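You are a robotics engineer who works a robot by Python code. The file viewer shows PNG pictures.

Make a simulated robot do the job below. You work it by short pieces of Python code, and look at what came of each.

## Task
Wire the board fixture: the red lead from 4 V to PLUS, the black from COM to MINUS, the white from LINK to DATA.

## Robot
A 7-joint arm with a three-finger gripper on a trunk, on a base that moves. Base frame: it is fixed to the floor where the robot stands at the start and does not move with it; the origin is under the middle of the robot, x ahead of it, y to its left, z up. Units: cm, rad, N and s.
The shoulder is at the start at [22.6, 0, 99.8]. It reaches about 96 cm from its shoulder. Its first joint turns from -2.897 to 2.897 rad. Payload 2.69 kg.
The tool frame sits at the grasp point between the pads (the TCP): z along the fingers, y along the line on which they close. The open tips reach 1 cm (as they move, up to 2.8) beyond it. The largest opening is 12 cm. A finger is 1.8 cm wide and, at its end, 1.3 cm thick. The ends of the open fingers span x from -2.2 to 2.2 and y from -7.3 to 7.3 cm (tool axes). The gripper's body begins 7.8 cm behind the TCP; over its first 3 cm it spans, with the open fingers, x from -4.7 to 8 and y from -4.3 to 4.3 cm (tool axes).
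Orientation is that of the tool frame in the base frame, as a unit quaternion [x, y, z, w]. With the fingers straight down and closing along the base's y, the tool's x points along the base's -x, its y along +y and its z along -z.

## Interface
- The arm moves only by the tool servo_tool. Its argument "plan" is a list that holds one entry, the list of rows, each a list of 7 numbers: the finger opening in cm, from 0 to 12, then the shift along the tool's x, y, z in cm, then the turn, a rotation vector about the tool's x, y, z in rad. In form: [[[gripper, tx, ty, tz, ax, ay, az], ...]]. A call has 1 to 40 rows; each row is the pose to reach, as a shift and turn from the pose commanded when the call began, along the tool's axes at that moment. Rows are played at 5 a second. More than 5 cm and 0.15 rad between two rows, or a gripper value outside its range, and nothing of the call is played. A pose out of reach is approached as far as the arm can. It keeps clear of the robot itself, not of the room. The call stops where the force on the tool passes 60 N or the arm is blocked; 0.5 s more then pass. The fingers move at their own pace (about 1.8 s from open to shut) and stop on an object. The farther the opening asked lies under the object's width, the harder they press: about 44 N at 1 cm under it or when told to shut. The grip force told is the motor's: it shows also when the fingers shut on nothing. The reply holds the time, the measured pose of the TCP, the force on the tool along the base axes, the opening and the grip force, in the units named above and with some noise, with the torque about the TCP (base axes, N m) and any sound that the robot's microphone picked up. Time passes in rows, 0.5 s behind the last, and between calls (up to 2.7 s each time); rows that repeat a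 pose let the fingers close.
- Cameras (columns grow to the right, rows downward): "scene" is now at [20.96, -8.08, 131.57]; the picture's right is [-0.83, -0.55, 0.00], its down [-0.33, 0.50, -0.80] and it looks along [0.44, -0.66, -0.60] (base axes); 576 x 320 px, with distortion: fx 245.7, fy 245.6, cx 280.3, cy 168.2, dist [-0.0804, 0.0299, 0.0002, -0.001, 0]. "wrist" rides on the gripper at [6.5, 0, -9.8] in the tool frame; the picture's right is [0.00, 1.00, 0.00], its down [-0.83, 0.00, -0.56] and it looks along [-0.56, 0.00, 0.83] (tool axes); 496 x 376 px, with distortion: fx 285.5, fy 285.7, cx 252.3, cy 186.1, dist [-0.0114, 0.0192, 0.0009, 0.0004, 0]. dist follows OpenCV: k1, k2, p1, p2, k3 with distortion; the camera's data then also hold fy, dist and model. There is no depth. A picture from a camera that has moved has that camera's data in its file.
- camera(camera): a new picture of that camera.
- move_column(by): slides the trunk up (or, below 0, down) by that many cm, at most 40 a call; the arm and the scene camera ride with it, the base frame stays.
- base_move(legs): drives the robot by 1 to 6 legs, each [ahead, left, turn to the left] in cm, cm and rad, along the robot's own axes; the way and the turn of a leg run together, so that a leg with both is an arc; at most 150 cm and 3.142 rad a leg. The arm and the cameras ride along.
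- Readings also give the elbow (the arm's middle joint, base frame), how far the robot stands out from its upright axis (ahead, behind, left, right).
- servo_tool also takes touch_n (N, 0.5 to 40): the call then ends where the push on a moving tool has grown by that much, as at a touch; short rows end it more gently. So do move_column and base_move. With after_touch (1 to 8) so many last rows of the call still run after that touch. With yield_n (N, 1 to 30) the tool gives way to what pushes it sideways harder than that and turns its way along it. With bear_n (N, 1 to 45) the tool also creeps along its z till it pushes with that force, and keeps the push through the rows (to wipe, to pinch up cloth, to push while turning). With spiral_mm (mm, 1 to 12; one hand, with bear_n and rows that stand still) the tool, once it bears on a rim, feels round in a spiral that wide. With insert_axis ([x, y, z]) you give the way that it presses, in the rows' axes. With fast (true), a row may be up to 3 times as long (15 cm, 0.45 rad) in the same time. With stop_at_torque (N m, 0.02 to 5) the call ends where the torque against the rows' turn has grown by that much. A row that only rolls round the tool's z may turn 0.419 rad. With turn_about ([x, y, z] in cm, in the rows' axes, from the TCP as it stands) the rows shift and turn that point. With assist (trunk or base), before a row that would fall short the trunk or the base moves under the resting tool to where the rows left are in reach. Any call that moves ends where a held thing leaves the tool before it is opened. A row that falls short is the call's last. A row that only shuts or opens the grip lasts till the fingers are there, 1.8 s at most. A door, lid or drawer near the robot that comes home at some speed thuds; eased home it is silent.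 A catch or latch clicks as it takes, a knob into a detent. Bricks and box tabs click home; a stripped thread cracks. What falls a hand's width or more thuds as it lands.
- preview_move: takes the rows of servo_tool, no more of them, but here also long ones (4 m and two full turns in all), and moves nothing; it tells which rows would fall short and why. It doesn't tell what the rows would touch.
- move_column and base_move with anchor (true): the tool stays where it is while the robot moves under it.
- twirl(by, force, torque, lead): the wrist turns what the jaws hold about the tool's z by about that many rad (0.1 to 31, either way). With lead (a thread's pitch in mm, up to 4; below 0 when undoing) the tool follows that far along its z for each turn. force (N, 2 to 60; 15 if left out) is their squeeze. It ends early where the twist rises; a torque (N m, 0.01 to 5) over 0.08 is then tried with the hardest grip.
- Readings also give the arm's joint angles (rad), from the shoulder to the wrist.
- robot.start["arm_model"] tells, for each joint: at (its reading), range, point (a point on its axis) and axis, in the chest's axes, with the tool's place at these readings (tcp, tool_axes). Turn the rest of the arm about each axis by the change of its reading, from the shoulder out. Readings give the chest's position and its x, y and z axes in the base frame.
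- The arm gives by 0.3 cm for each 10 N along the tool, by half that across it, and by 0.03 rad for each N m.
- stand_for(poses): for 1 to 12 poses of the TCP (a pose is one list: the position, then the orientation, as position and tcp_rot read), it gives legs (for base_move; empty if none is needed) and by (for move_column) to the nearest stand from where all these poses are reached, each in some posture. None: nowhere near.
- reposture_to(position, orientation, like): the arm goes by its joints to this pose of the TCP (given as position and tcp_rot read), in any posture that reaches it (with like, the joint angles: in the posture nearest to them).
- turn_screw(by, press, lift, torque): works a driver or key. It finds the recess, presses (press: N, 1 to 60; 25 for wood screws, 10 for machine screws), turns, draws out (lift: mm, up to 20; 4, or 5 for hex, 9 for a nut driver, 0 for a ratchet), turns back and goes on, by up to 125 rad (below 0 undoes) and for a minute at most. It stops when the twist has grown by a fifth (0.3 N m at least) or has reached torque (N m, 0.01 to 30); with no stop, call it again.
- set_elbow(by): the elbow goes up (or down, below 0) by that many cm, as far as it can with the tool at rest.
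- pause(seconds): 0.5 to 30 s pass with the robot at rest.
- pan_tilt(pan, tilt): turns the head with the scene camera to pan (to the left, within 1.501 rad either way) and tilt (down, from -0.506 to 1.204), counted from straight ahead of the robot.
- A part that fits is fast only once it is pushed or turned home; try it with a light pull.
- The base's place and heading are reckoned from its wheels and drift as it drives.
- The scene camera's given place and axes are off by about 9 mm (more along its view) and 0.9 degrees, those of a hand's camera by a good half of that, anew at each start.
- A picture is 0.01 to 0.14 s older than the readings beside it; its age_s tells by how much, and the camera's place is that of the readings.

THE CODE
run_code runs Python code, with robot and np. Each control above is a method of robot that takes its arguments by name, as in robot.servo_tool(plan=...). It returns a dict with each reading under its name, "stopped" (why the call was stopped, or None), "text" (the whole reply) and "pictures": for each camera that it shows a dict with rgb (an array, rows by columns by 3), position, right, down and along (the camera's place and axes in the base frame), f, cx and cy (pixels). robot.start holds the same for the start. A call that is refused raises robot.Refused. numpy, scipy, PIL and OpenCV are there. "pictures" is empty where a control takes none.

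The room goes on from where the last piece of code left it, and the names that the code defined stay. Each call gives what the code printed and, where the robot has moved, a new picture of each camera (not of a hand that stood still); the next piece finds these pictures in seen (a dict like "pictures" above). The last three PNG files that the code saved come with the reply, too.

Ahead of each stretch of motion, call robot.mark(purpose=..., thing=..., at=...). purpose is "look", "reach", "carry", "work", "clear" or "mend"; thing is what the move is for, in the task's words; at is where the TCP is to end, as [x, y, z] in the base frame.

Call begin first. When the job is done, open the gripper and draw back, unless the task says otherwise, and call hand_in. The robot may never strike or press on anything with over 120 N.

Request:
begin()

```text
The code runs in /workdir/runs/start0.
t: 0.0
position: [23.42, -34.99, 107.76]
tcp_rot: [0.001, 1.0, 0.0, 0.0]
force: [0.0, 0.6, 0.4]
ft_torque: [0.04, 0.01, -0.03]
finger_gap: 11.98
gripper_force: 0.1
joint angles: [0.417, 2.018, 0.962, 1.918, 0.904, 1.915, 0.545]
elbow: [50.31, -15.6, 117.07]
trunk travel left (down, up): [-57.5, 3.8]
robot x, y, heading: [-0.17, -0.06, 0.001]
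stands out: [57.3, 30.6, 30.6, 43.1]
chest position: [12.68, -0.09, 99.78]
chest axes: [[1.0, 0.0, 0.0], [0.0, 1.0, 0.0], [0.0, 0.0, 1.0]]
head pan, tilt: [-0.984, 0.649]
at 0 s; pictures: scene, wrist
```

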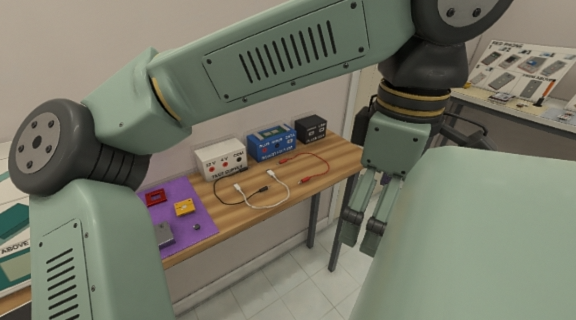

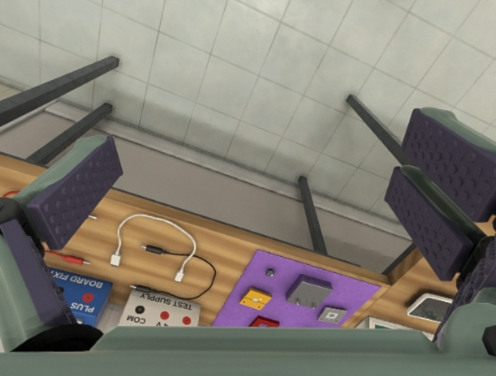

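```python
import numpy as np, cv2
from PIL import Image
s=robot.start
for k,v in s.items():
    if k!='pictures': print(k, v)
for k,p in s['pictures'].items():
    print(k,{a:b for a,b in p.items() if a!='rgb'})
def save(rgb,name,box=None,sc=3):
    im=Image.fromarray(rgb)
    if box: im=im.crop(box)
    im=im.resize((int(im.width*sc),int(im.height*sc)),Image.BICUBIC); im.save(name)
save(s['pictures']['scene']['rgb'],'a.png',(130,90,380,270),5)
save(s['pictures']['wrist']['rgb'],'b.png',None,2.5)
```

```text
stopped None
text t: 0.0
position: [23.42, -34.99, 107.76]
tcp_rot: [0.001, 1.0, 0.0, 0.0]
force: [0.0, 0.6, 0.4]
ft_torque: [0.04, 0.01, -0.03]
finger_gap: 11.98
gripper_force: 0.1
joint angles: [0.417, 2.018, 0.962, 1.918, 0.904, 1.915, 0.545]
elbow: [50.31, -15.6, 117.07]
trunk travel left (down, up): [-57.5, 3.8]
robot x, y, heading: [-0.17, -0.06, 0.001]
stands out: [57.3, 30.6, 30.6, 43.1]
chest position: [12.68, -0.09, 99.78]
chest axes: [[1.0, 0.0, 0.0], [0.0, 1.0, 0.0], [0.0, 0.0, 1.0]]
head pan, tilt: [-0.984, 0.649]
t 0.0
position [23.42, -34.99, 107.76]
tcp_rot [0.001, 1.0, 0.0, 0.0]
force [0.0, 0.6, 0.4]
ft_torque [0.04, 0.01, -0.03]
finger_gap 11.98
gripper_force 0.1
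joint angles [0.417, 2.018, 0.962, 1.918, 0.904, 1.915, 0.545]
elbow [50.31, -15.6, 117.07]
trunk travel left (down, up) [-57.5, 3.8]
robot x, y, heading [-0.17, -0.06, 0.001]
stands out [57.3, 30.6, 30.6, 43.1]
chest position [12.68, -0.09, 99.78]
chest axes [[1.0, 0.0, 0.0], [0.0, 1.0, 0.0], [0.0, 0.0, 1.0]]
head pan, tilt [-0.984, 0.649]
arm_model {'at': [0.41661, 2.01743, 0.96203, 1.91812, 0.90426, 1.91498, 0.54472], 'range': [[-2.86234, 2.86234], [-1.15192, 2.16421], [-2.56563, 2.56563], [0.03491, 2.56563], [-2.86234, 2.86234], [-2.00713, 2.00713], [-3.00197, 3.00197]], 'point': [[10.0, 0.0, 10.0], [10.0, 0.0, 0.0], [18.91, -3.94, 4.67], [37.72, -15.43, 17.37], [30.51, -23.04, 23.32], [10.8, -34.96, 31.59], [10.8, -34.96, 24.59]], 'axis': [[0.0, 0.0, -1.0], [-0.4046, -0.9145, 0.0], [0.8248, -0.3649, 0.432], [0.0927, -0.6663, -0.7399], [-0.8053, -0.4872, 0.3379], [0.5176, -0.8556, -0.0001], [-0.0006, -0.0002, -1.0]], 'slides': [False, False, False, False, False, False, False], 'tcp': [10.79, -34.97, 8.05], 'tool_axes': [[-1.0, 0.0007, 0.0006], [0.0007, 1.0, -0.0002], [-0.0006, -0.0002, -1.0]]}
scene {'position': array([ 20.96,  -8.08, 131.57]), 'right': array([-0.8333, -0.5528,  0.    ]), 'down': array([-0.3345,  0.5042, -0.7962]), 'along': array([ 0.4401, -0.6635, -0.605 ]), 'f': 245.7, 'cx': 280.3, 'cy': 168.2, 'fy': 245.6, 'dist': array([-0.0804,  0.0299,  0.0002, -0.001 ,  0.    ]), 'model': 'radial', 'age_s': 0.047}
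wrist {'position': array([ 16.75, -34.91, 117.6 ]), 'right': array([-4.5e-03,  1.0e+00,  4.0e-04]), 'down': array([0.8319, 0.0035, 0.5548]), 'along': array([ 0.5548,  0.0028, -0.8319]), 'f': 285.5, 'cx': 252.3, 'cy': 186.1, 'fy': 285.7, 'dist': array([-0.0114,  0.0192,  0.0009,  0.0004,  0.    ]), 'model': 'radial', 'age_s': 0.028}
at 0 s; pictures: a.png, b.png
```

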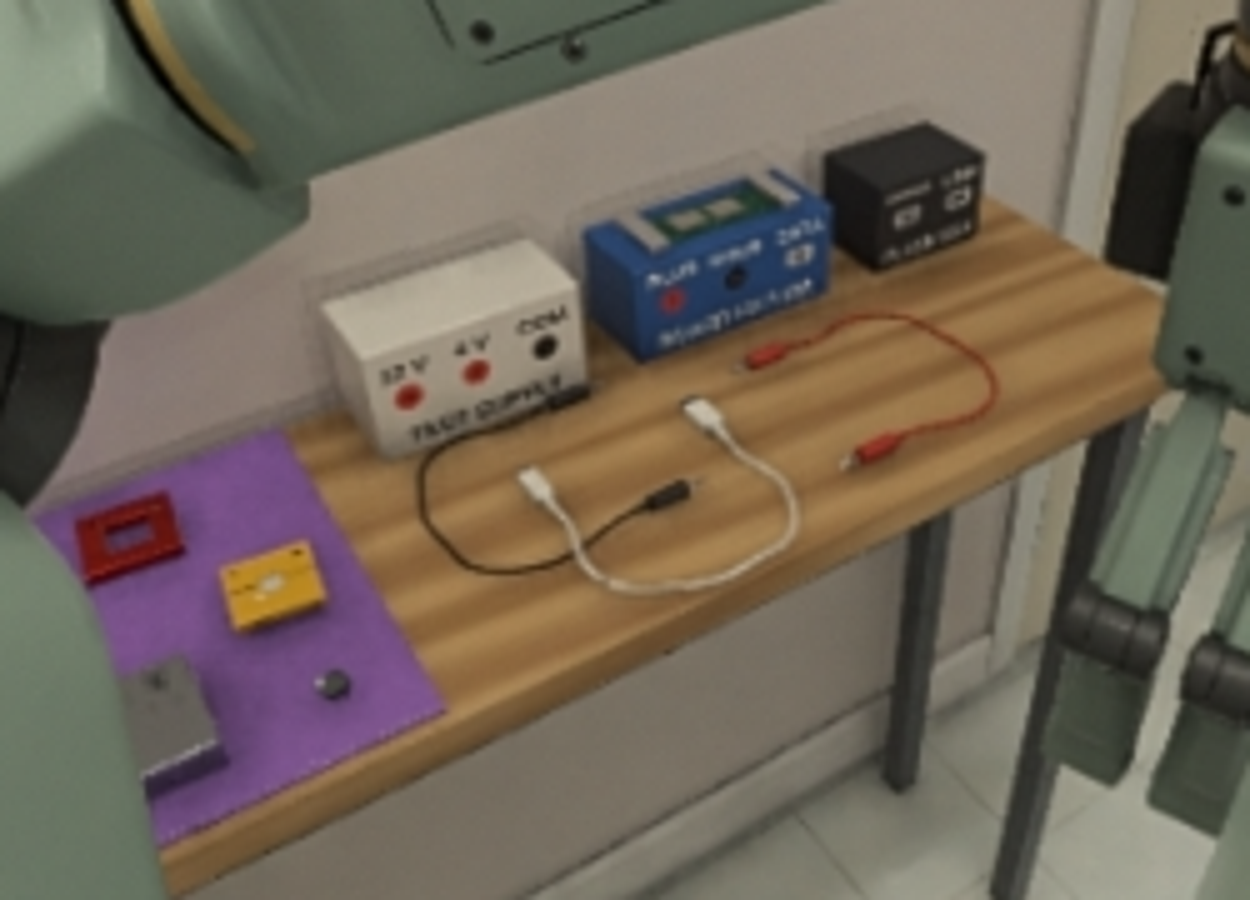

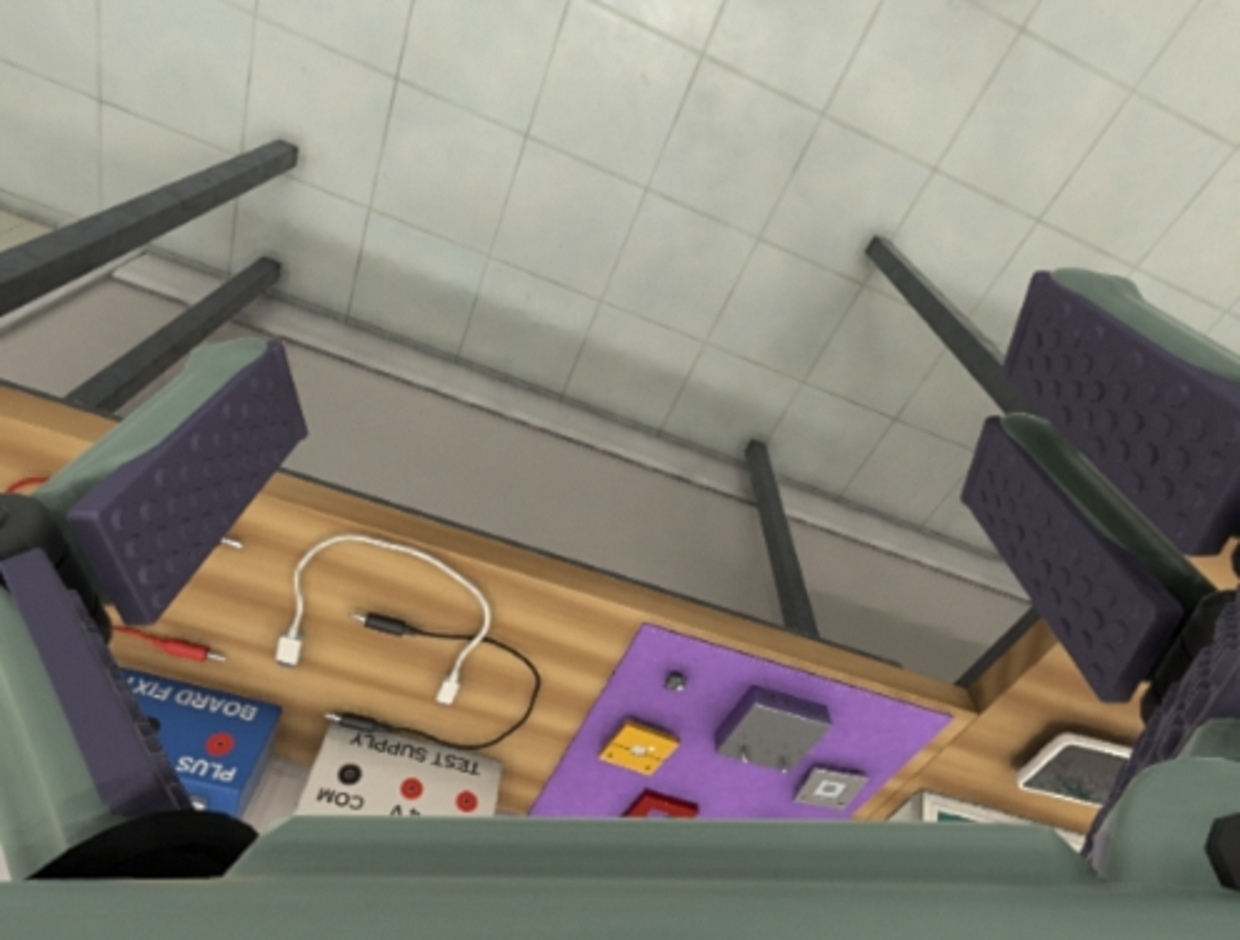

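```python
from scipy.spatial.transform import Rotation as Rot
np.set_printoptions(precision=3,suppress=True,linewidth=160)
def Kof(p): return np.array([[p['f'],0,p['cx']],[0,p.get('fy',p['f']),p['cy']],[0,0,1.]])
def Rcam(p): return np.array([p['right'],p['down'],p['along']]).T
def ray(p,u,v):
    n=cv2.undistortPoints(np.array([[[u,v]]],float),Kof(p),np.array(p['dist'],float))[0,0]
    d=Rcam(p)@np.array([n[0],n[1],1.]); return np.array(p['position'],float),d/np.linalg.norm(d)
def proj(p,X):
    X=np.atleast_2d(np.array(X,float)); Xc=(X-np.array(p['position']))@Rcam(p)
    uv,_=cv2.projectPoints(Xc,np.zeros(3),np.zeros(3),Kof(p),np.array(p['dist'],float)); return uv[:,0,:]
def tri(*obs):
    A=np.zeros((3,3));b=np.zeros(3);rs=[]
    for p,u,v in obs:
        o,d=ray(p,u,v);M=np.eye(3)-np.outer(d,d);A+=M;b+=M@o;rs.append((o,M))
    X=np.linalg.solve(A,b);return X,[round(float(np.linalg.norm(M@(X-o))),2) for o,M in rs]
def onz(p,u,v,z):
    o,d=ray(p,u,v);return o+d*(z-o[2])/d[2]
S0=s['pictures']['scene'];W0=s['pictures']['wrist']
def sc(x,y): return (S0,130+x/5-.5,90+y/5-.5)
def wr(x,y): return (W0,x/2.5-.5,y/2.5-.5)
for n,a,b in [('12V',(409,396),(466,801)),('4V',(476,372),(412,788)),('COM',(545,347),(349,774)),('PLUS',(673,300),(219,744)),('wA',(703,414),(289,650)),('wB',(536,484),(448,692)),('blk1',(668,496),(385,625)),('red1',(768,355),(186,650)),('matc',(444,711),(644,625)),('knob',(333,684),(676,680)),('yellow',(270,583),(642,750)),('leg',(897,790),(275,270))]:
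    print(n,*tri(sc(*a),wr(*b)))
```

```text
12V [ 75.862 -49.256  82.016] [0.17, 0.17]
4V [ 73.972 -53.687  82.019] [0.2, 0.2]
COM [ 72.256 -58.798  81.801] [0.18, 0.18]
PLUS [ 68.422 -68.728  81.664] [0.24, 0.24]
wA [ 61.444 -62.658  77.896] [0.24, 0.24]
wB [ 65.986 -50.252  78.306] [0.18, 0.18]
blk1 [ 58.082 -54.082  78.305] [0.2, 0.2]
red1 [ 61.412 -70.985  77.998] [0.29, 0.29]
matc [ 58.109 -33.799  78.027] [0.06, 0.06]
knob [ 63.707 -31.175  78.889] [0.19, 0.19]
yellow [ 72.03  -33.865  79.606] [0.19, 0.19]
leg [ 57.756 -97.384  -5.405] [0.14, 0.14]
at 0 s; pictures: none, as the robot has not moved
```

```python
h=-0.37
n=np.array([np.cos(h),np.sin(h),0]);t=np.array([-np.sin(h),np.cos(h),0])
def nt(X): return np.array([X@n,X@t,X[2]])
for nme,a,z in [('12V',(409,396),82),('4V',(476,372),82),('COM',(545,347),82),('PLUS',(673,300),82),('MINUS',(735,277),82),('DATA',(800,257),82),('s1',(906,215),82),('s2',(958,198),82),
  ('red1',(768,355),78.2),('red1tip',(735,372),78.2),('red2',(878,449),78.2),('red2tip',(842,466),78.2),('blk1',(668,496),78.2),('blk1tip',(705,480),78.2),('blk2',(570,396),78.2),('blk2tip',(604,383),78.2),('wA',(703,414),78.2),('wB',(536,484),78.2),
  ('edge1',(160,850),77.7),('edge2',(1150,372),77.7),('rightback',(990,197),77.7),('right',(1160,295),77.7),('supL',(385,460),77.7),('supR',(590,385),77.7),('fixL',(645,362),77.7),('fixR',(830,293),77.7),('blkL',(877,270),77.7),('blkR',(980,235),77.7)]:
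    X=onz(*sc(*a),z);print(nme,X,nt(X))
for px,z in [((450,92),90),((450,92),75),((575,135),90),((575,135),75),((333,271),0),((309,248),0),((440,145),0)]:
    X=onz(S0,*px,z);print(px,X,nt(X))
save(S0['rgb'],'a.png',None,2.5)
```

```text
12V [ 76.093 -49.46   82.   ] [ 88.83  -18.597  82.   ]
4V [ 74.237 -53.946  82.   ] [ 88.721 -23.45   82.   ]
COM [ 72.259 -58.825  82.   ] [ 88.641 -28.714  82.   ]
PLUS [ 68.365 -68.68   82.   ] [ 88.574 -39.31   82.   ]
MINUS [ 66.348 -73.887  82.   ] [ 88.577 -44.894  82.   ]
DATA [ 63.781 -79.149  82.   ] [ 88.086 -50.729  82.   ]
s1 [ 60.039 -89.77   82.   ] [ 88.438 -61.984  82.   ]
s2 [ 57.754 -94.881  82.   ] [ 88.156 -67.575  82.   ]
red1 [ 61.545 -71.164  78.2  ] [ 83.115 -44.093  78.2  ]
red1tip [ 62.392 -68.016  78.2  ] [ 82.765 -40.852  78.2  ]
red2 [ 49.33  -66.073  78.2  ] [ 69.885 -43.764  78.2  ]
red2tip [ 50.474 -63.193  78.2  ] [ 69.91  -40.665  78.2  ]
blk1 [ 58.357 -54.389  78.2  ] [ 74.075 -29.605  78.2  ]
blk1tip [ 57.269 -56.995  78.2  ] [ 74.004 -32.428  78.2  ]
blk2 [ 70.615 -59.07   78.2  ] [ 87.197 -29.537  78.2  ]
blk2tip [ 69.567 -61.636  78.2  ] [ 87.147 -32.308  78.2  ]
wA [ 61.453 -62.645  78.2  ] [ 79.947 -36.183  78.2  ]
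wB [ 66.273 -50.524  78.2  ] [ 80.058 -23.14   78.2  ]
edge1 [ 63.981 -19.76   77.7  ] [66.796  4.714 77.7  ]
edge2 [ 36.906 -85.775  77.7  ] [ 65.426 -66.624  77.7  ]
rightback [  58.566 -104.259   77.7  ] [ 92.305 -76.025  77.7  ]
right [ 39.797 -96.678  77.7  ] [ 72.064 -75.744  77.7  ]
supL [ 76.939 -47.038  77.7  ] [ 88.742 -16.033  77.7  ]
supR [ 70.723 -61.379  77.7  ] [ 88.133 -31.651  77.7  ]
fixL [ 69.125 -65.895  77.7  ] [ 88.275 -36.439  77.7  ]
fixR [ 62.467 -81.838  77.7  ] [ 87.833 -53.711  77.7  ]
blkL [ 61.016 -87.099  77.7  ] [ 88.383 -59.141  77.7  ]
blkR [ 56.33  -97.302  77.7  ] [ 87.704 -70.348  77.7  ]
(450, 92) [  14.759 -154.553   90.   ] [  69.649 -138.757   90.   ]
(450, 92) [  12.521 -207.406   75.   ] [  86.675 -188.842   75.   ]
(575, 135) [ -27.316 -129.818   90.   ] [  21.477 -130.911   90.   ]
(575, 135) [ -44.736 -173.745   75.   ] [  21.121 -178.165   75.   ]
(333, 271) [ 37.075 -87.462   0.   ] [ 66.194 -68.136   0.   ]
(309, 248) [ 56.205 -93.66    0.   ] [ 86.27  -66.997   0.   ]
(440, 145) [  -0.804 -278.659    0.   ] [ 100.018 -260.092    0.   ]
at 0 s; pictures: a.png
```

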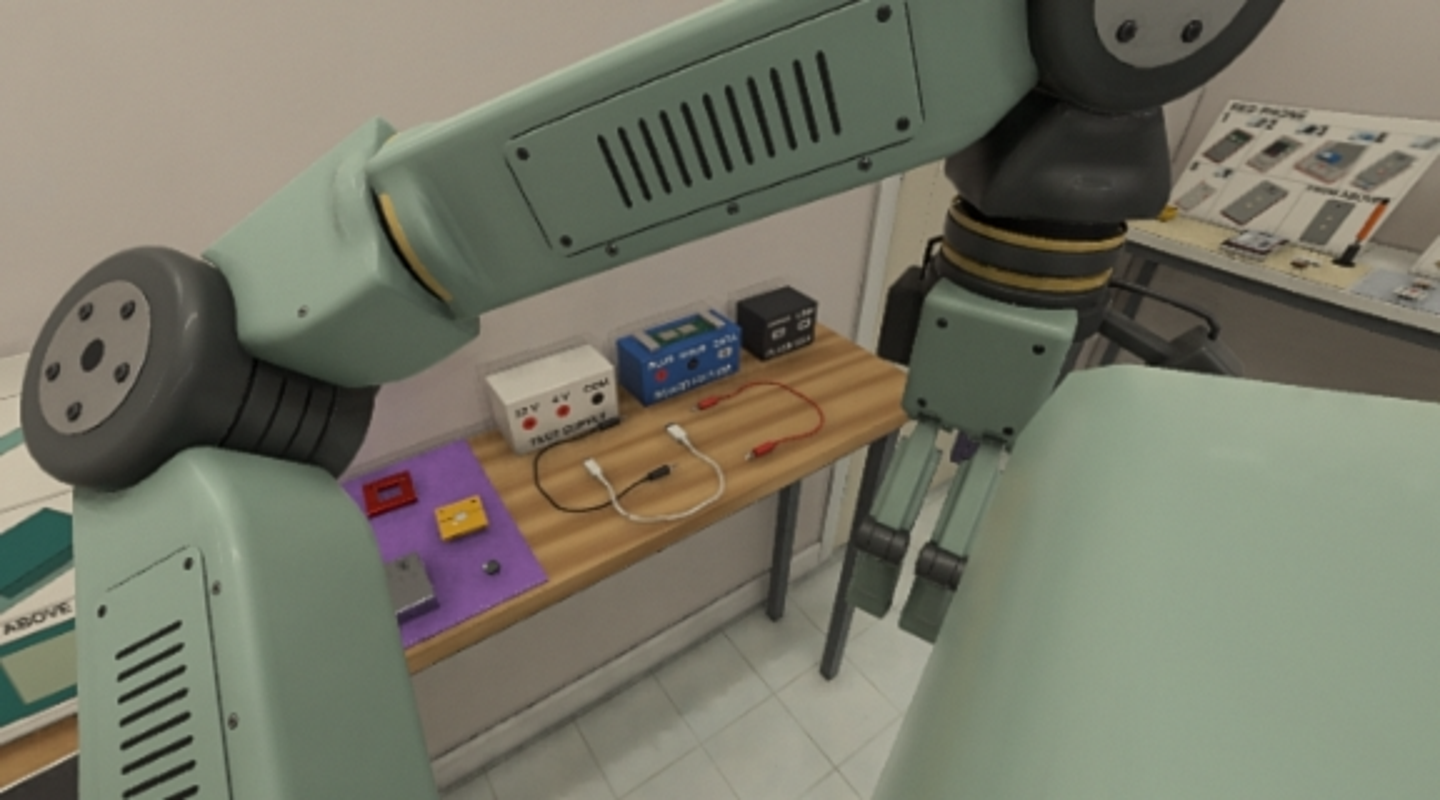

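```python
from scipy.optimize import least_squares
AM=s['arm_model'];q0=np.array(AM['at']);rng=np.array(AM['range'])
def fk(q,full=False):
    R=np.eye(3);p=np.zeros(3);pts=[]
    for i in range(7):
        a=np.array(AM['axis'][i]);a/=np.linalg.norm(a);c=np.array(AM['point'][i])
        pts.append(R@c+p)
        Ri=Rot.from_rotvec(a*(q[i]-q0[i])).as_matrix()
        p=R@(c-Ri@c)+p;R=R@Ri
    T=R@np.array(AM['tcp'])+p;Rt=R@np.array(AM['tool_axes']).T
    return (T,Rt,pts) if full else (T,Rt)
def toolR(yaw,pitch=0.,roll=0.):
    # yaw: heading the plug (tool -x) points to; pitch>0: fingers lean forward; roll about plug axis
    B=np.array([[-1,0,0],[0,1,0],[0,0,-1.]])
    return Rot.from_euler('z',yaw).as_matrix()@Rot.from_euler('x',roll).as_matrix()@Rot.from_euler('y',-pitch).as_matrix()@B
def ik(T,Rt,qi):
    def f(q):
        a,b=fk(q);return np.r_[a-T,30*Rot.from_matrix(b@Rt.T).as_rotvec(),0.05*(q-qi)]
    r=least_squares(f,np.clip(qi,rng[:,0]+.06,rng[:,1]-.06),bounds=(rng[:,0]+.05,rng[:,1]-.05));return r.x,np.linalg.norm(r.fun[:6])
bn,bt=13,-43
q=q0.copy()
for nme,N,T_,Z,yaw in [('via',62,-55,98,0.3),('red1',83,-45,78.5,1.57),('4V',86,-23.4,82,0),('red2',70,-45,78.5,1.57),('PLUS',86,-39,82,0),('blk2',86,-29,78.5,-1.57),('COM',86,-29,82,0),('blk1',74,-29,78.5,-1.57),('MINUS',86,-45,82,0),('wA',79,-36,78.5,0),('LINK',86,-67.5,82,0),('DATA',86,-50.7,82,0)]:
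    q,e=ik(np.array([N-bn-12.85,T_-bt,Z-99.78]),toolR(yaw,0.2),q)
    print(nme,q,round(e,2),fk(q,True)[2][3]+[12.85,0,99.78])
print(tri(sc(570,396),wr(360,722)), tri(sc(385,460),wr(501,770)))
```

```text
via [-0.689  1.77   0.897  2.383  1.102  1.957  1.041] 0.0 [ 51.499  20.025 109.076]
red1 [-0.807  1.547  1.508  1.899  1.667  1.815  0.495] 0.0 [50.289 23.557 99.156]
4V [-1.304  1.524  1.399  1.818  1.671  1.574  2.641] 0.0 [35.672 33.803 98.716]
red2 [-0.975  1.643  1.546  2.332  1.544  1.735  0.218] 0.0 [ 45.906  27.738 102.459]
PLUS [-1.071  1.635  1.475  1.96   1.631  1.51   2.246] 0.0 [ 43.136  29.826 102.432]
blk2 [-1.054  2.114  2.412  2.092  2.369  0.155  2.952] 19.19 [ 40.794  26.804 116.143]
COM [-1.199  2.114  1.852  1.89   1.219  1.001  2.571] 0.0 [ 37.376  27.95  117.556]
blk1 [-1.285  2.114  2.192  2.491  2.292  0.584  2.952] 17.86 [ 34.585  29.771 116.637]
MINUS [-0.905  2.114  1.814  1.965  1.304  1.053  2.162] 0.0 [ 44.843  22.463 117.666]
wA [-1.22   2.114  1.823  2.193  1.408  0.945  2.23 ] 0.0 [ 36.803  28.188 117.639]
LINK [-0.331  2.048  1.862  1.736  1.327  1.182  1.812] 0.0 [ 54.633   7.348 115.401]
DATA [-0.776  2.085  1.8    1.943  1.335  1.102  2.037] 0.0 [ 47.913  19.77  116.785]
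(array([ 70.19 , -58.618,  78.296]), [0.3, 0.3]) (array([ 76.313, -46.624,  78.434]), [0.11, 0.11])
at 0 s; pictures: none, as the robot has not moved
```

```python
def ik2(T,Rt,qi,j2=None):
    def f(q):
        a,b=fk(q);return np.r_[a-T,30*Rot.from_matrix(b@Rt.T).as_rotvec(),0.02*(q-qi),0 if j2 is None else 1.0*(q[1]-j2)]
    r=least_squares(f,np.clip(qi,rng[:,0]+.06,rng[:,1]-.06),bounds=(rng[:,0]+.05,rng[:,1]-.05));return r.x,np.linalg.norm(r.fun[:6])
for bn,bt in [(12,-42)]:
  q=np.array([-0.7,1.9,1.0,2.2,1.1-np.pi,-1.8,-1.4])
  for nme,N,T_,Z,yaw in [('via',66,-42,99,0.),('red1',83,-45,80.5,1.57),('4V',86,-23.4,84,0),('red2',70,-45,80.5,1.57),('PLUS',86,-39,84,0),('blk2',86,-29,80.5,-1.57),('COM',86,-29,84,0),('blk1',74,-29,80.5,-1.57),('MINUS',86,-45,84,0),('wA',79,-36,80.5,0),('LINK',86,-67.5,84,0),('DATA',86,-50.7,84,0)]:
    q,e=ik2(np.array([N-bn-12.85,T_-bt,Z-99.78]),toolR(yaw,0.0),q,1.9)
    print(nme,q,round(e,2),fk(q,True)[2][3]+[12.85,0,99.78])
    if nme=='via': qv=q.copy()
for a in np.linspace(0,1,9):
    T,Rt,pts=fk(q0+(qv-q0)*a,True);print(round(a,2),T+[12.68,0,99.78],pts[3]+[12.68,0,99.78],Rt[:,2])
```

```text
via [-1.227  1.9    1.017  2.212 -2.176 -1.778 -1.144] 0.0 [ 36.944  30.501 113.168]
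red1 [-0.865  1.9    1.708  1.87  -1.852 -1.35  -2.521] 0.0 [ 47.692  23.793 110.958]
4V [-1.157  1.9    1.692  1.611 -1.898 -1.443 -0.412] 0.0 [ 39.811  29.908 111.006]
red2 [-1.087  1.9    1.583  2.31  -1.81  -1.342 -2.764] 0.0 [ 41.829  28.519 111.385]
PLUS [-0.938  1.9    1.652  1.74  -1.884 -1.44  -0.768] 0.0 [ 45.877  25.474 111.139]
blk2 [-1.08   1.9    1.76   1.695 -1.882 -1.352  1.021] 0.0 [ 42.07   28.597 110.781]
COM [-1.095  1.9    1.671  1.679 -1.89  -1.441 -0.547] 0.0 [ 41.632  28.765 111.093]
blk1 [-1.384  1.9    1.639  2.116 -1.823 -1.346  0.878] 0.0 [ 32.65   32.894 111.187]
MINUS [-0.821  1.9    1.652  1.74  -1.885 -1.44  -0.885] 0.0 [ 48.694  22.603 111.154]
wA [-1.136  1.9    1.67   2.003 -1.835 -1.348 -0.821] 0.0 [ 40.427  29.52  111.086]
LINK [-0.28   1.9    1.732  1.492 -1.915 -1.445 -1.163] 0.0 [ 56.725   6.115 110.882]
DATA [-0.697  1.9    1.66   1.715 -1.887 -1.441 -0.982] 0.0 [ 51.297  19.243 111.122]
0.0 [ 23.47 -34.97 107.83] [ 50.4  -15.43 117.15] [-0.001 -0.    -1.   ]
0.12 [ 17.068 -33.486 110.641] [ 53.217  -9.517 116.665] [-0.554  0.014 -0.832]
0.25 [ 15.221 -35.893 119.686] [ 54.769  -3.101 116.177] [-0.897 -0.191 -0.4  ]
0.38 [ 22.548 -41.223 129.372] [ 54.97    3.548 115.684] [-0.821 -0.568  0.059]
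0.5 [ 38.374 -44.477 133.158] [ 53.791  10.143 115.188] [-0.346 -0.899  0.267]
0.62 [ 55.916 -40.738 127.922] [ 51.263  16.4   114.689] [ 0.245 -0.965  0.091]
0.75 [ 66.345 -29.303 116.146] [ 47.478  22.04  114.185] [ 0.584 -0.727 -0.363]
0.88 [ 64.859 -14.077 104.391] [ 42.582  26.813 113.678] [ 0.468 -0.339 -0.816]
1.0 [53.83 -0.   99.  ] [ 36.774  30.501 113.168] [ 0.  0. -1.]
at 0 s; pictures: none, as the robot has not moved
```

```python
bn,bt=12,-42
X=bn*n+bt*t-np.array([-0.17,-0.06,0]);th=-0.375
M=np.array([[np.sin(th)/th,-(1-np.cos(th))/th],[(1-np.cos(th))/th,np.sin(th)/th]])
al=np.linalg.solve(M,X[:2]);print(al)
robot.mark(purpose='reach',thing='red lead',at=[float(v) for v in (bn+23.6)*n+(bt-35)*t+[0,0,107.8]])
r=robot.base_move(legs=[[float(al[0]),float(al[1]),th]]);print(r['text'])
robot.mark(purpose='look',thing='board fixture and leads',at=r['position'])
r=robot.pan_tilt(pan=0.0,tilt=0.72);print(r['text'])
```

```text
[  4.36  -43.645]
t: 3.8
position: [6.21, -85.89, 107.81]
tcp_rot: [0.177, 0.984, 0.001, 0.001]
force: [0.7, -1.1, 0.2]
ft_torque: [0.01, 0.0, 0.03]
finger_gap: 11.98
gripper_force: 0.1
joint angles: [0.417, 2.018, 0.963, 1.918, 0.904, 1.915, 0.545]
elbow: [38.32, -77.15, 117.26]
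trunk travel left (down, up): [-57.5, 3.8]
robot x, y, heading: [-3.38, -44.9, -0.355]
stands out: [57.3, 30.6, 30.6, 43.2]
chest position: [8.27, -49.34, 99.86]
chest axes: [[0.9376, -0.3478, -0.0004], [0.3478, 0.9376, 0.0005], [0.0002, -0.0006, 1.0]]
head pan, tilt: [-0.984, 0.649]
t: 5.5
position: [6.38, -85.78, 107.9]
tcp_rot: [0.177, 0.984, 0.0, 0.001]
force: [0.7, 0.0, -1.1]
ft_torque: [0.01, -0.08, -0.03]
finger_gap: 11.98
gripper_force: 0.1
joint angles: [0.417, 2.018, 0.962, 1.918, 0.904, 1.915, 0.545]
elbow: [38.26, -76.92, 117.48]
trunk travel left (down, up): [-57.5, 3.8]
robot x, y, heading: [-3.38, -44.87, -0.353]
stands out: [57.3, 30.6, 30.6, 43.1]
chest position: [8.26, -49.18, 99.81]
chest axes: [[0.9376, -0.3476, 0.0], [0.3476, 0.9376, 0.0], [0.0, 0.0, 1.0]]
head pan, tilt: [0.0, 0.721]
at 5 s; pictures: scene, wrist
```

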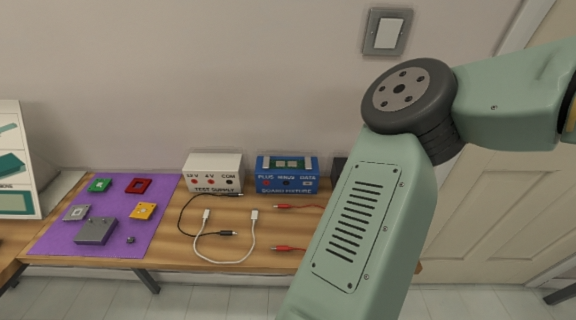

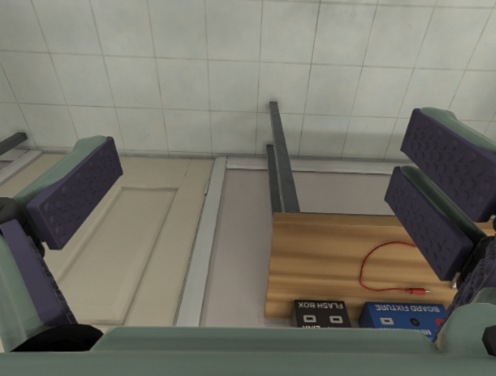

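```python
S1=seen['scene'];W1=seen['wrist']
print({a:b for a,b in S1.items() if a!='rgb'})
save(S1['rgb'],'a.png',(165,135,355,285),7)
save(W1['rgb'],'b.png',(250,200,470,340),6)
```

```text
{'position': array([ 19.88, -53.55, 130.89]), 'right': array([-0.348, -0.938,  0.   ]), 'down': array([-0.619,  0.23 , -0.751]), 'along': array([ 0.704, -0.261, -0.66 ]), 'f': 245.7, 'cx': 280.3, 'cy': 168.2, 'fy': 245.6, 'dist': array([-0.08 ,  0.03 ,  0.   , -0.001,  0.   ]), 'model': 'radial', 'age_s': 0.029}
at 5 s; pictures: a.png, b.png
```

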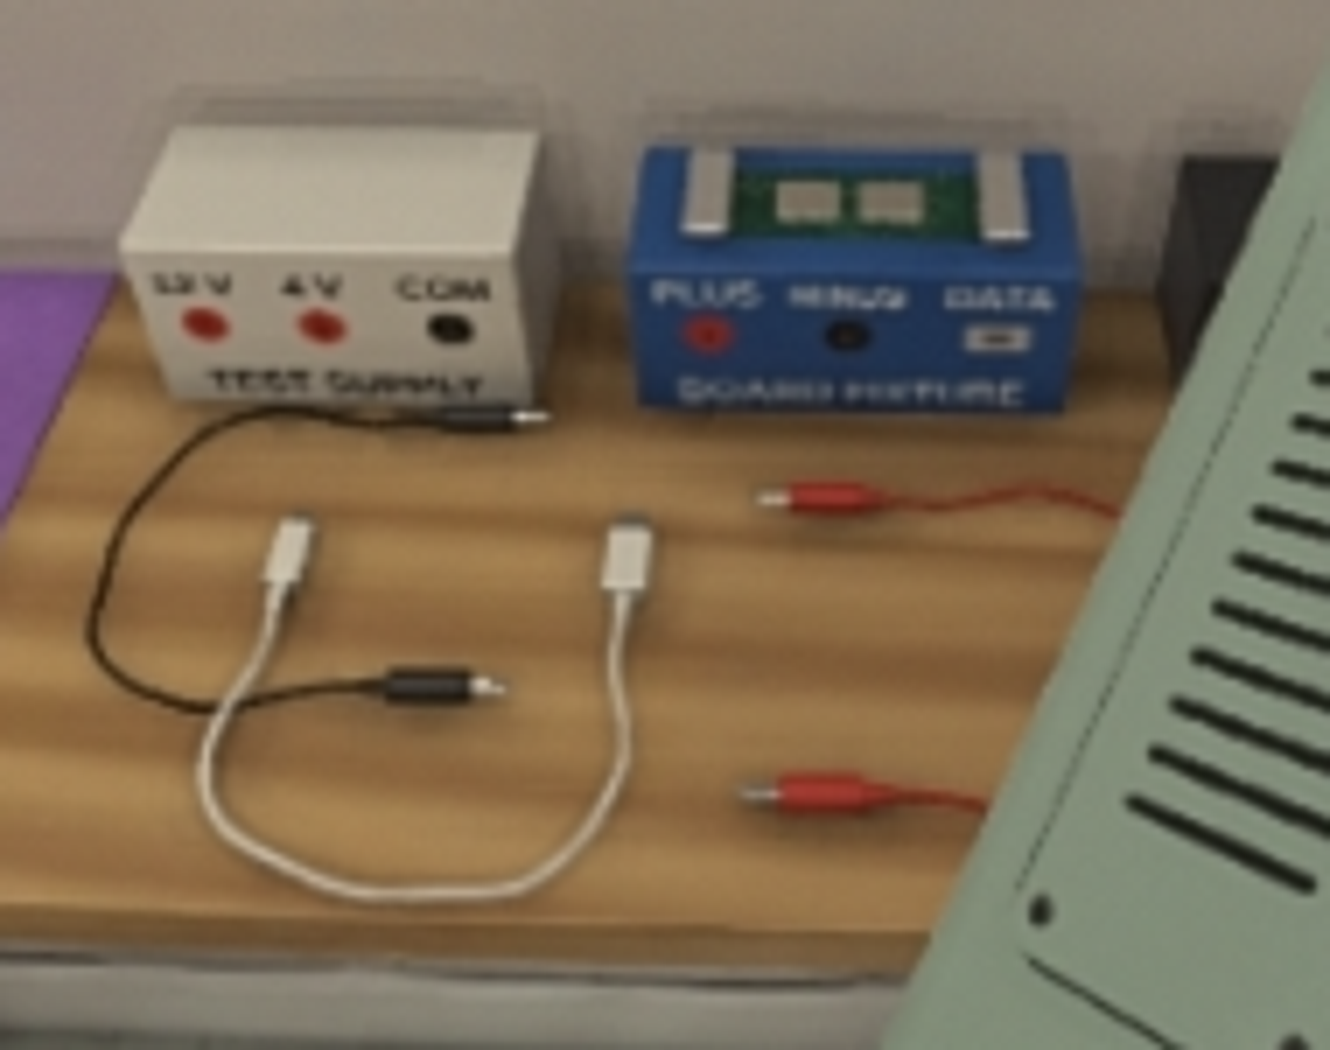

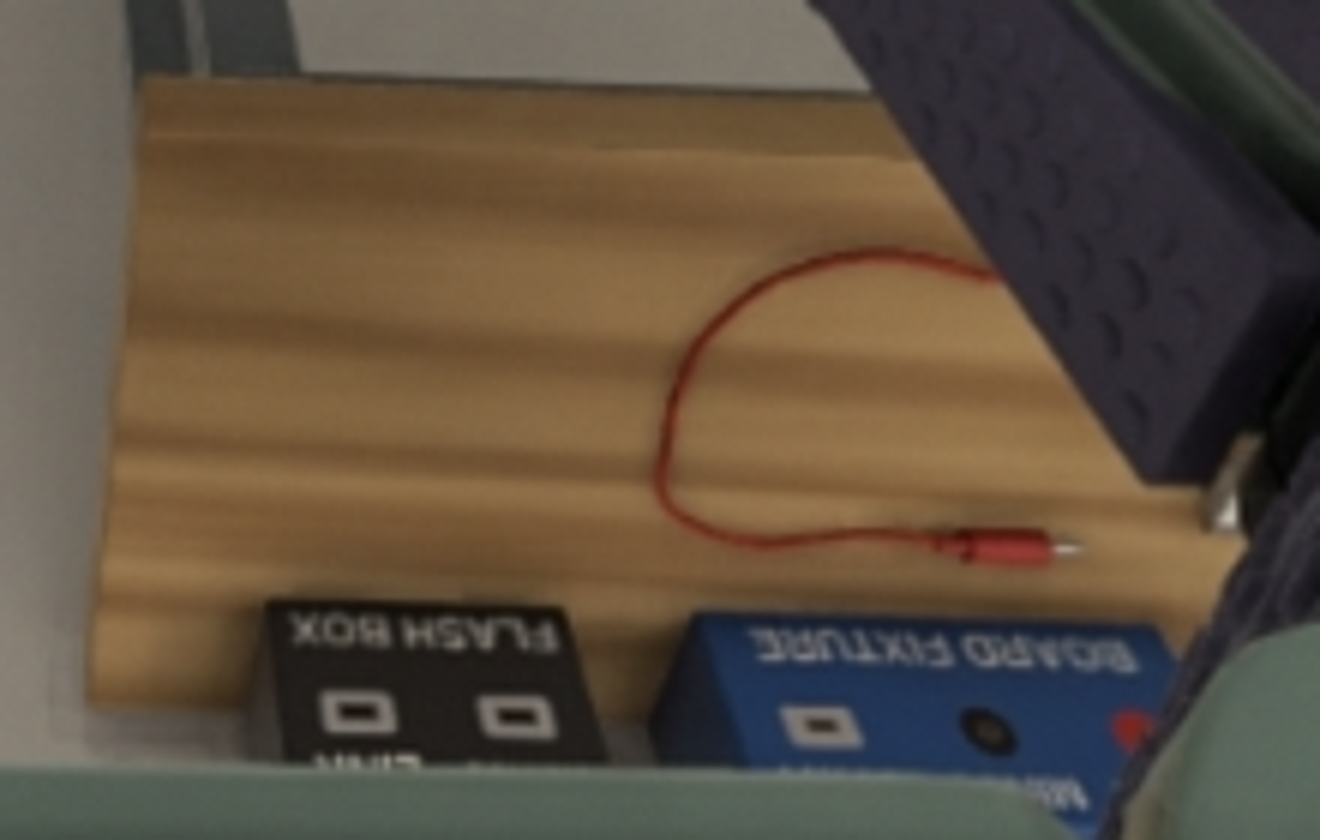

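```python
def s1(x,y): return (S1,165+x/7-.5,135+y/7-.5)
def w1(x,y): return (W1,250+x/6-.5,200+y/6-.5)
for nme,obs in [('12V',[sc(409,396),wr(466,801),s1(205,325)]),('4V',[sc(476,372),wr(412,788),s1(322,326)]),('COM',[sc(545,347),wr(349,774),s1(449,328)]),('PLUS',[sc(673,300),wr(219,744),s1(708,334),w1(1136,731)]),('MINUS',[sc(735,277),s1(846,336),w1(988,731)]),('DATA',[sc(800,257),s1(997,339),w1(821,726)]),('LINK',[sc(958,198),w1(358,711)]),
 ('red1',[sc(768,355),wr(186,650),s1(830,497),w1(1008,547)]),('red2',[sc(878,449),s1(824,794)]),('blk1',[sc(668,496),wr(385,625),s1(428,686)]),('blk2',[sc(570,396),wr(360,722),s1(478,418)]),('wA',[sc(703,414),wr(289,650),s1(627,556)]),('wB',[sc(536,484),wr(448,692),s1(288,552)]),
 ('fixBL',[sc(645,362),wr(282,706),s1(640,410),w1(1160,627)]),('fixBR',[sc(830,293),s1(1063,414),w1(696,612)]),('supTL',[sc(360,358),s1(122,246)]),('supTR',[sc(578,280),s1(514,252)]),('supTRb',[sc(530,238),s1(541,130)])]:
    X,e=tri(*obs);print(nme,X,nt(X),e)
print('s1 only')
for nme,a,z in [('4V',(322,326),82),('PLUS',(708,334),82),('DATA',(997,339),82),('blk2',(478,418),78),('blk2tip',(550,416),78),('blk2front',(515,417),78),('red1front',(790,497),78),('red1back',(870,497),78),('red1tip',(757,498),78),('red2front',(778,794),78),('red2back',(872,794),78),('red2tip',(738,794),78),('supBL',(172,402),77.5),('supBR',(530,404),77.5),('fixBL',(640,410),77.5)]:
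    print(nme,nt(onz(*s1(*a),z)))
```

```text
12V [ 73.992 -48.216  83.367] [ 86.42  -18.197  83.367] [0.41, 0.58, 0.36]
4V [ 72.318 -52.6    83.282] [ 86.445 -22.889  83.282] [0.38, 0.54, 0.32]
COM [ 70.41  -57.375  83.277] [ 86.393 -28.031  83.277] [0.38, 0.6, 0.35]
PLUS [ 66.191 -66.555  83.634] [ 85.779 -38.115  83.634] [0.48, 0.67, 0.09, 0.17]
MINUS [ 64.353 -71.325  83.85 ] [ 85.79  -43.227  83.85 ] [0.23, 0.26, 0.09]
DATA [ 62.116 -76.709  83.782] [ 85.652 -49.056  83.782] [0.17, 0.26, 0.12]
LINK [ 56.264 -91.496  83.772] [ 85.543 -64.959  83.772] [0.16, 0.16]
red1 [ 59.613 -68.926  80.088] [ 80.504 -42.705  80.088] [0.44, 0.64, 0.16, 0.29]
red2 [ 48.414 -64.558  79.493] [ 68.483 -42.682  79.493] [0.2, 0.2]
blk1 [ 57.041 -53.186  79.451] [ 72.413 -28.96   79.451] [0.36, 0.39, 0.22]
blk2 [ 68.931 -57.615  79.43 ] [ 85.101 -28.789  79.43 ] [0.4, 0.48, 0.24]
wA [ 60.224 -61.398  79.228] [ 78.351 -35.465  79.228] [0.36, 0.47, 0.24]
wB [ 64.698 -49.395  79.504] [ 78.182 -22.656  79.504] [0.36, 0.44, 0.27]
fixBL [ 66.903 -63.685  79.644] [ 85.405 -35.182  79.644] [0.38, 0.66, 0.05, 0.28]
fixBR [ 60.936 -79.429  79.566] [ 85.535 -52.018  79.566] [0.16, 0.26, 0.13]
supTL [ 75.028 -45.728  87.577] [ 86.487 -15.503  87.577] [0.19, 0.19]
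supTR [ 69.283 -59.862  87.772] [ 86.241 -30.757  87.772] [0.25, 0.25]
supTRb [ 76.181 -62.603  87.649] [ 93.664 -30.819  87.649] [0.09, 0.09]
s1 only
4V [ 87.653 -22.041  82.   ]
PLUS [ 87.45  -37.859  82.   ]
DATA [ 87.329 -49.537  82.   ]
blk2 [ 86.366 -28.157  78.   ]
blk2tip [ 86.533 -31.154  78.   ]
blk2front [ 86.451 -29.697  78.   ]
red1front [ 82.324 -41.266  78.   ]
red1back [ 82.369 -44.449  78.   ]
red1tip [ 82.253 -39.955  78.   ]
red2front [ 69.119 -41.168  78.   ]
red2back [ 69.162 -44.385  78.   ]
red2tip [ 69.097 -39.799  78.   ]
supBL [ 87.48  -14.698  77.5  ]
supBR [ 87.667 -30.106  77.5  ]
fixBL [ 87.401 -34.808  77.5  ]
at 5 s; pictures: none, as the robot has not moved
```

```python
def P(N,T_,Z): return N*n+T_*t+np.array([0,0,Z])
def quat(R): return [float(v) for v in Rot.from_matrix(R).as_quat()]
def L(x): return [float(v) for v in x]
def chest(r): return np.array(r['chest position']),np.array(r['chest axes']).T
cp,cR=chest(r)
Tg=P(66,-38,99);Rg=toolR(h)
qv,e=ik2(cR.T@(Tg-cp),cR.T@Rg,np.array([-1.2,1.9,1.0,2.2,-2.17,-1.78,-1.14]),1.95);print(qv,e)
robot.mark(purpose='reach',thing='red lead',at=L(Tg))
try:
    r=robot.reposture_to(position=L(Tg),orientation=quat(Rg),like=L(qv));print(r['text'])
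except robot.Refused as ex: print('refused',ex)
```

```text
[-1.404  1.95   1.03   2.22  -2.204 -1.728 -0.96 ] 7.489933074748691e-06
t: 11.2
position: [47.65, -59.31, 98.86]
tcp_rot: [0.184, 0.983, -0.001, 0.0]
force: [0.5, -0.2, -0.7]
ft_torque: [-0.02, 0.0, -0.02]
finger_gap: 11.98
gripper_force: 0.1
joint angles: [-1.379, 1.906, 1.016, 2.222, -2.183, -1.768, -0.988]
elbow: [37.78, -25.72, 113.56]
trunk travel left (down, up): [-57.5, 3.8]
robot x, y, heading: [-3.38, -44.87, -0.353]
stands out: [58.2, 30.6, 39.4, 30.6]
chest position: [8.26, -49.18, 99.86]
chest axes: [[0.9376, -0.3476, -0.0001], [0.3476, 0.9376, 0.0], [0.0, 0.0, 1.0]]
head pan, tilt: [0.0, 0.721]
at 11 s; pictures: scene, wrist
```

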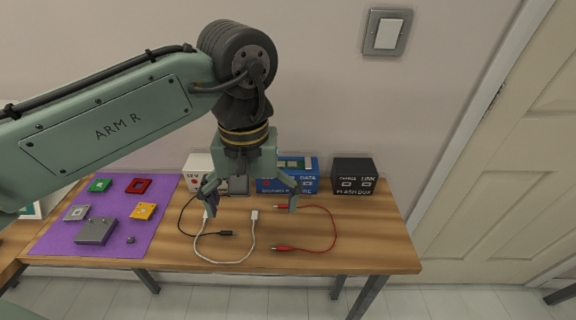

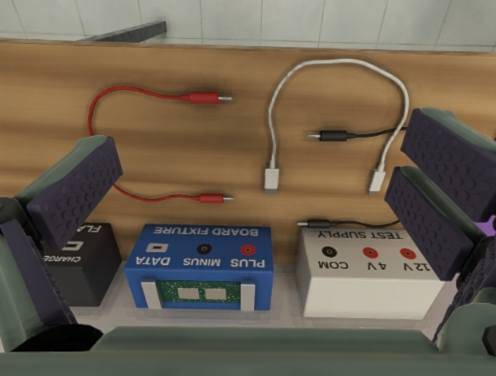

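```python
from PIL import ImageDraw
S2=seen['scene'];W2=seen['wrist'];r2=r
def zoom(p,box,scale,name=None,pts=None,step=10,gamma=1.0):
    rgb=p['rgb'] if isinstance(p,dict) else p
    if gamma!=1: rgb=(255*(rgb/255.)**gamma).astype(np.uint8)
    x0,y0,x1,y1=box
    im=Image.fromarray(rgb).crop(box).resize(((x1-x0)*scale,(y1-y0)*scale),Image.BICUBIC);d=ImageDraw.Draw(im)
    for u in range((x0//step+1)*step,x1,step):
        X=(u-x0+.5)*scale;d.line([X,0,X,8],fill=(0,255,255));d.text((X+2,8),str(u),fill=(0,255,255))
    for v in range((y0//step+1)*step,y1,step):
        Y=(v-y0+.5)*scale;d.line([0,Y,8,Y],fill=(0,255,255));d.text((10,Y-5),str(v),fill=(0,255,255))
    if pts is not None:
        for u,v in pts:
            X=(u-x0+.5)*scale;Y=(v-y0+.5)*scale;d.line([X-5,Y,X+5,Y],fill=(0,255,0));d.line([X,Y-5,X,Y+5],fill=(0,255,0))
    if name: im.save(name)
    return im
zoom(W2,(120,170,290,300),8,'a.png')
zoom(W2,(280,160,450,290),8,'b.png')
zoom(W2,(170,70,370,160),7,'c.png')
```

```text
at 11 s; pictures: a.png, b.png, c.png
```

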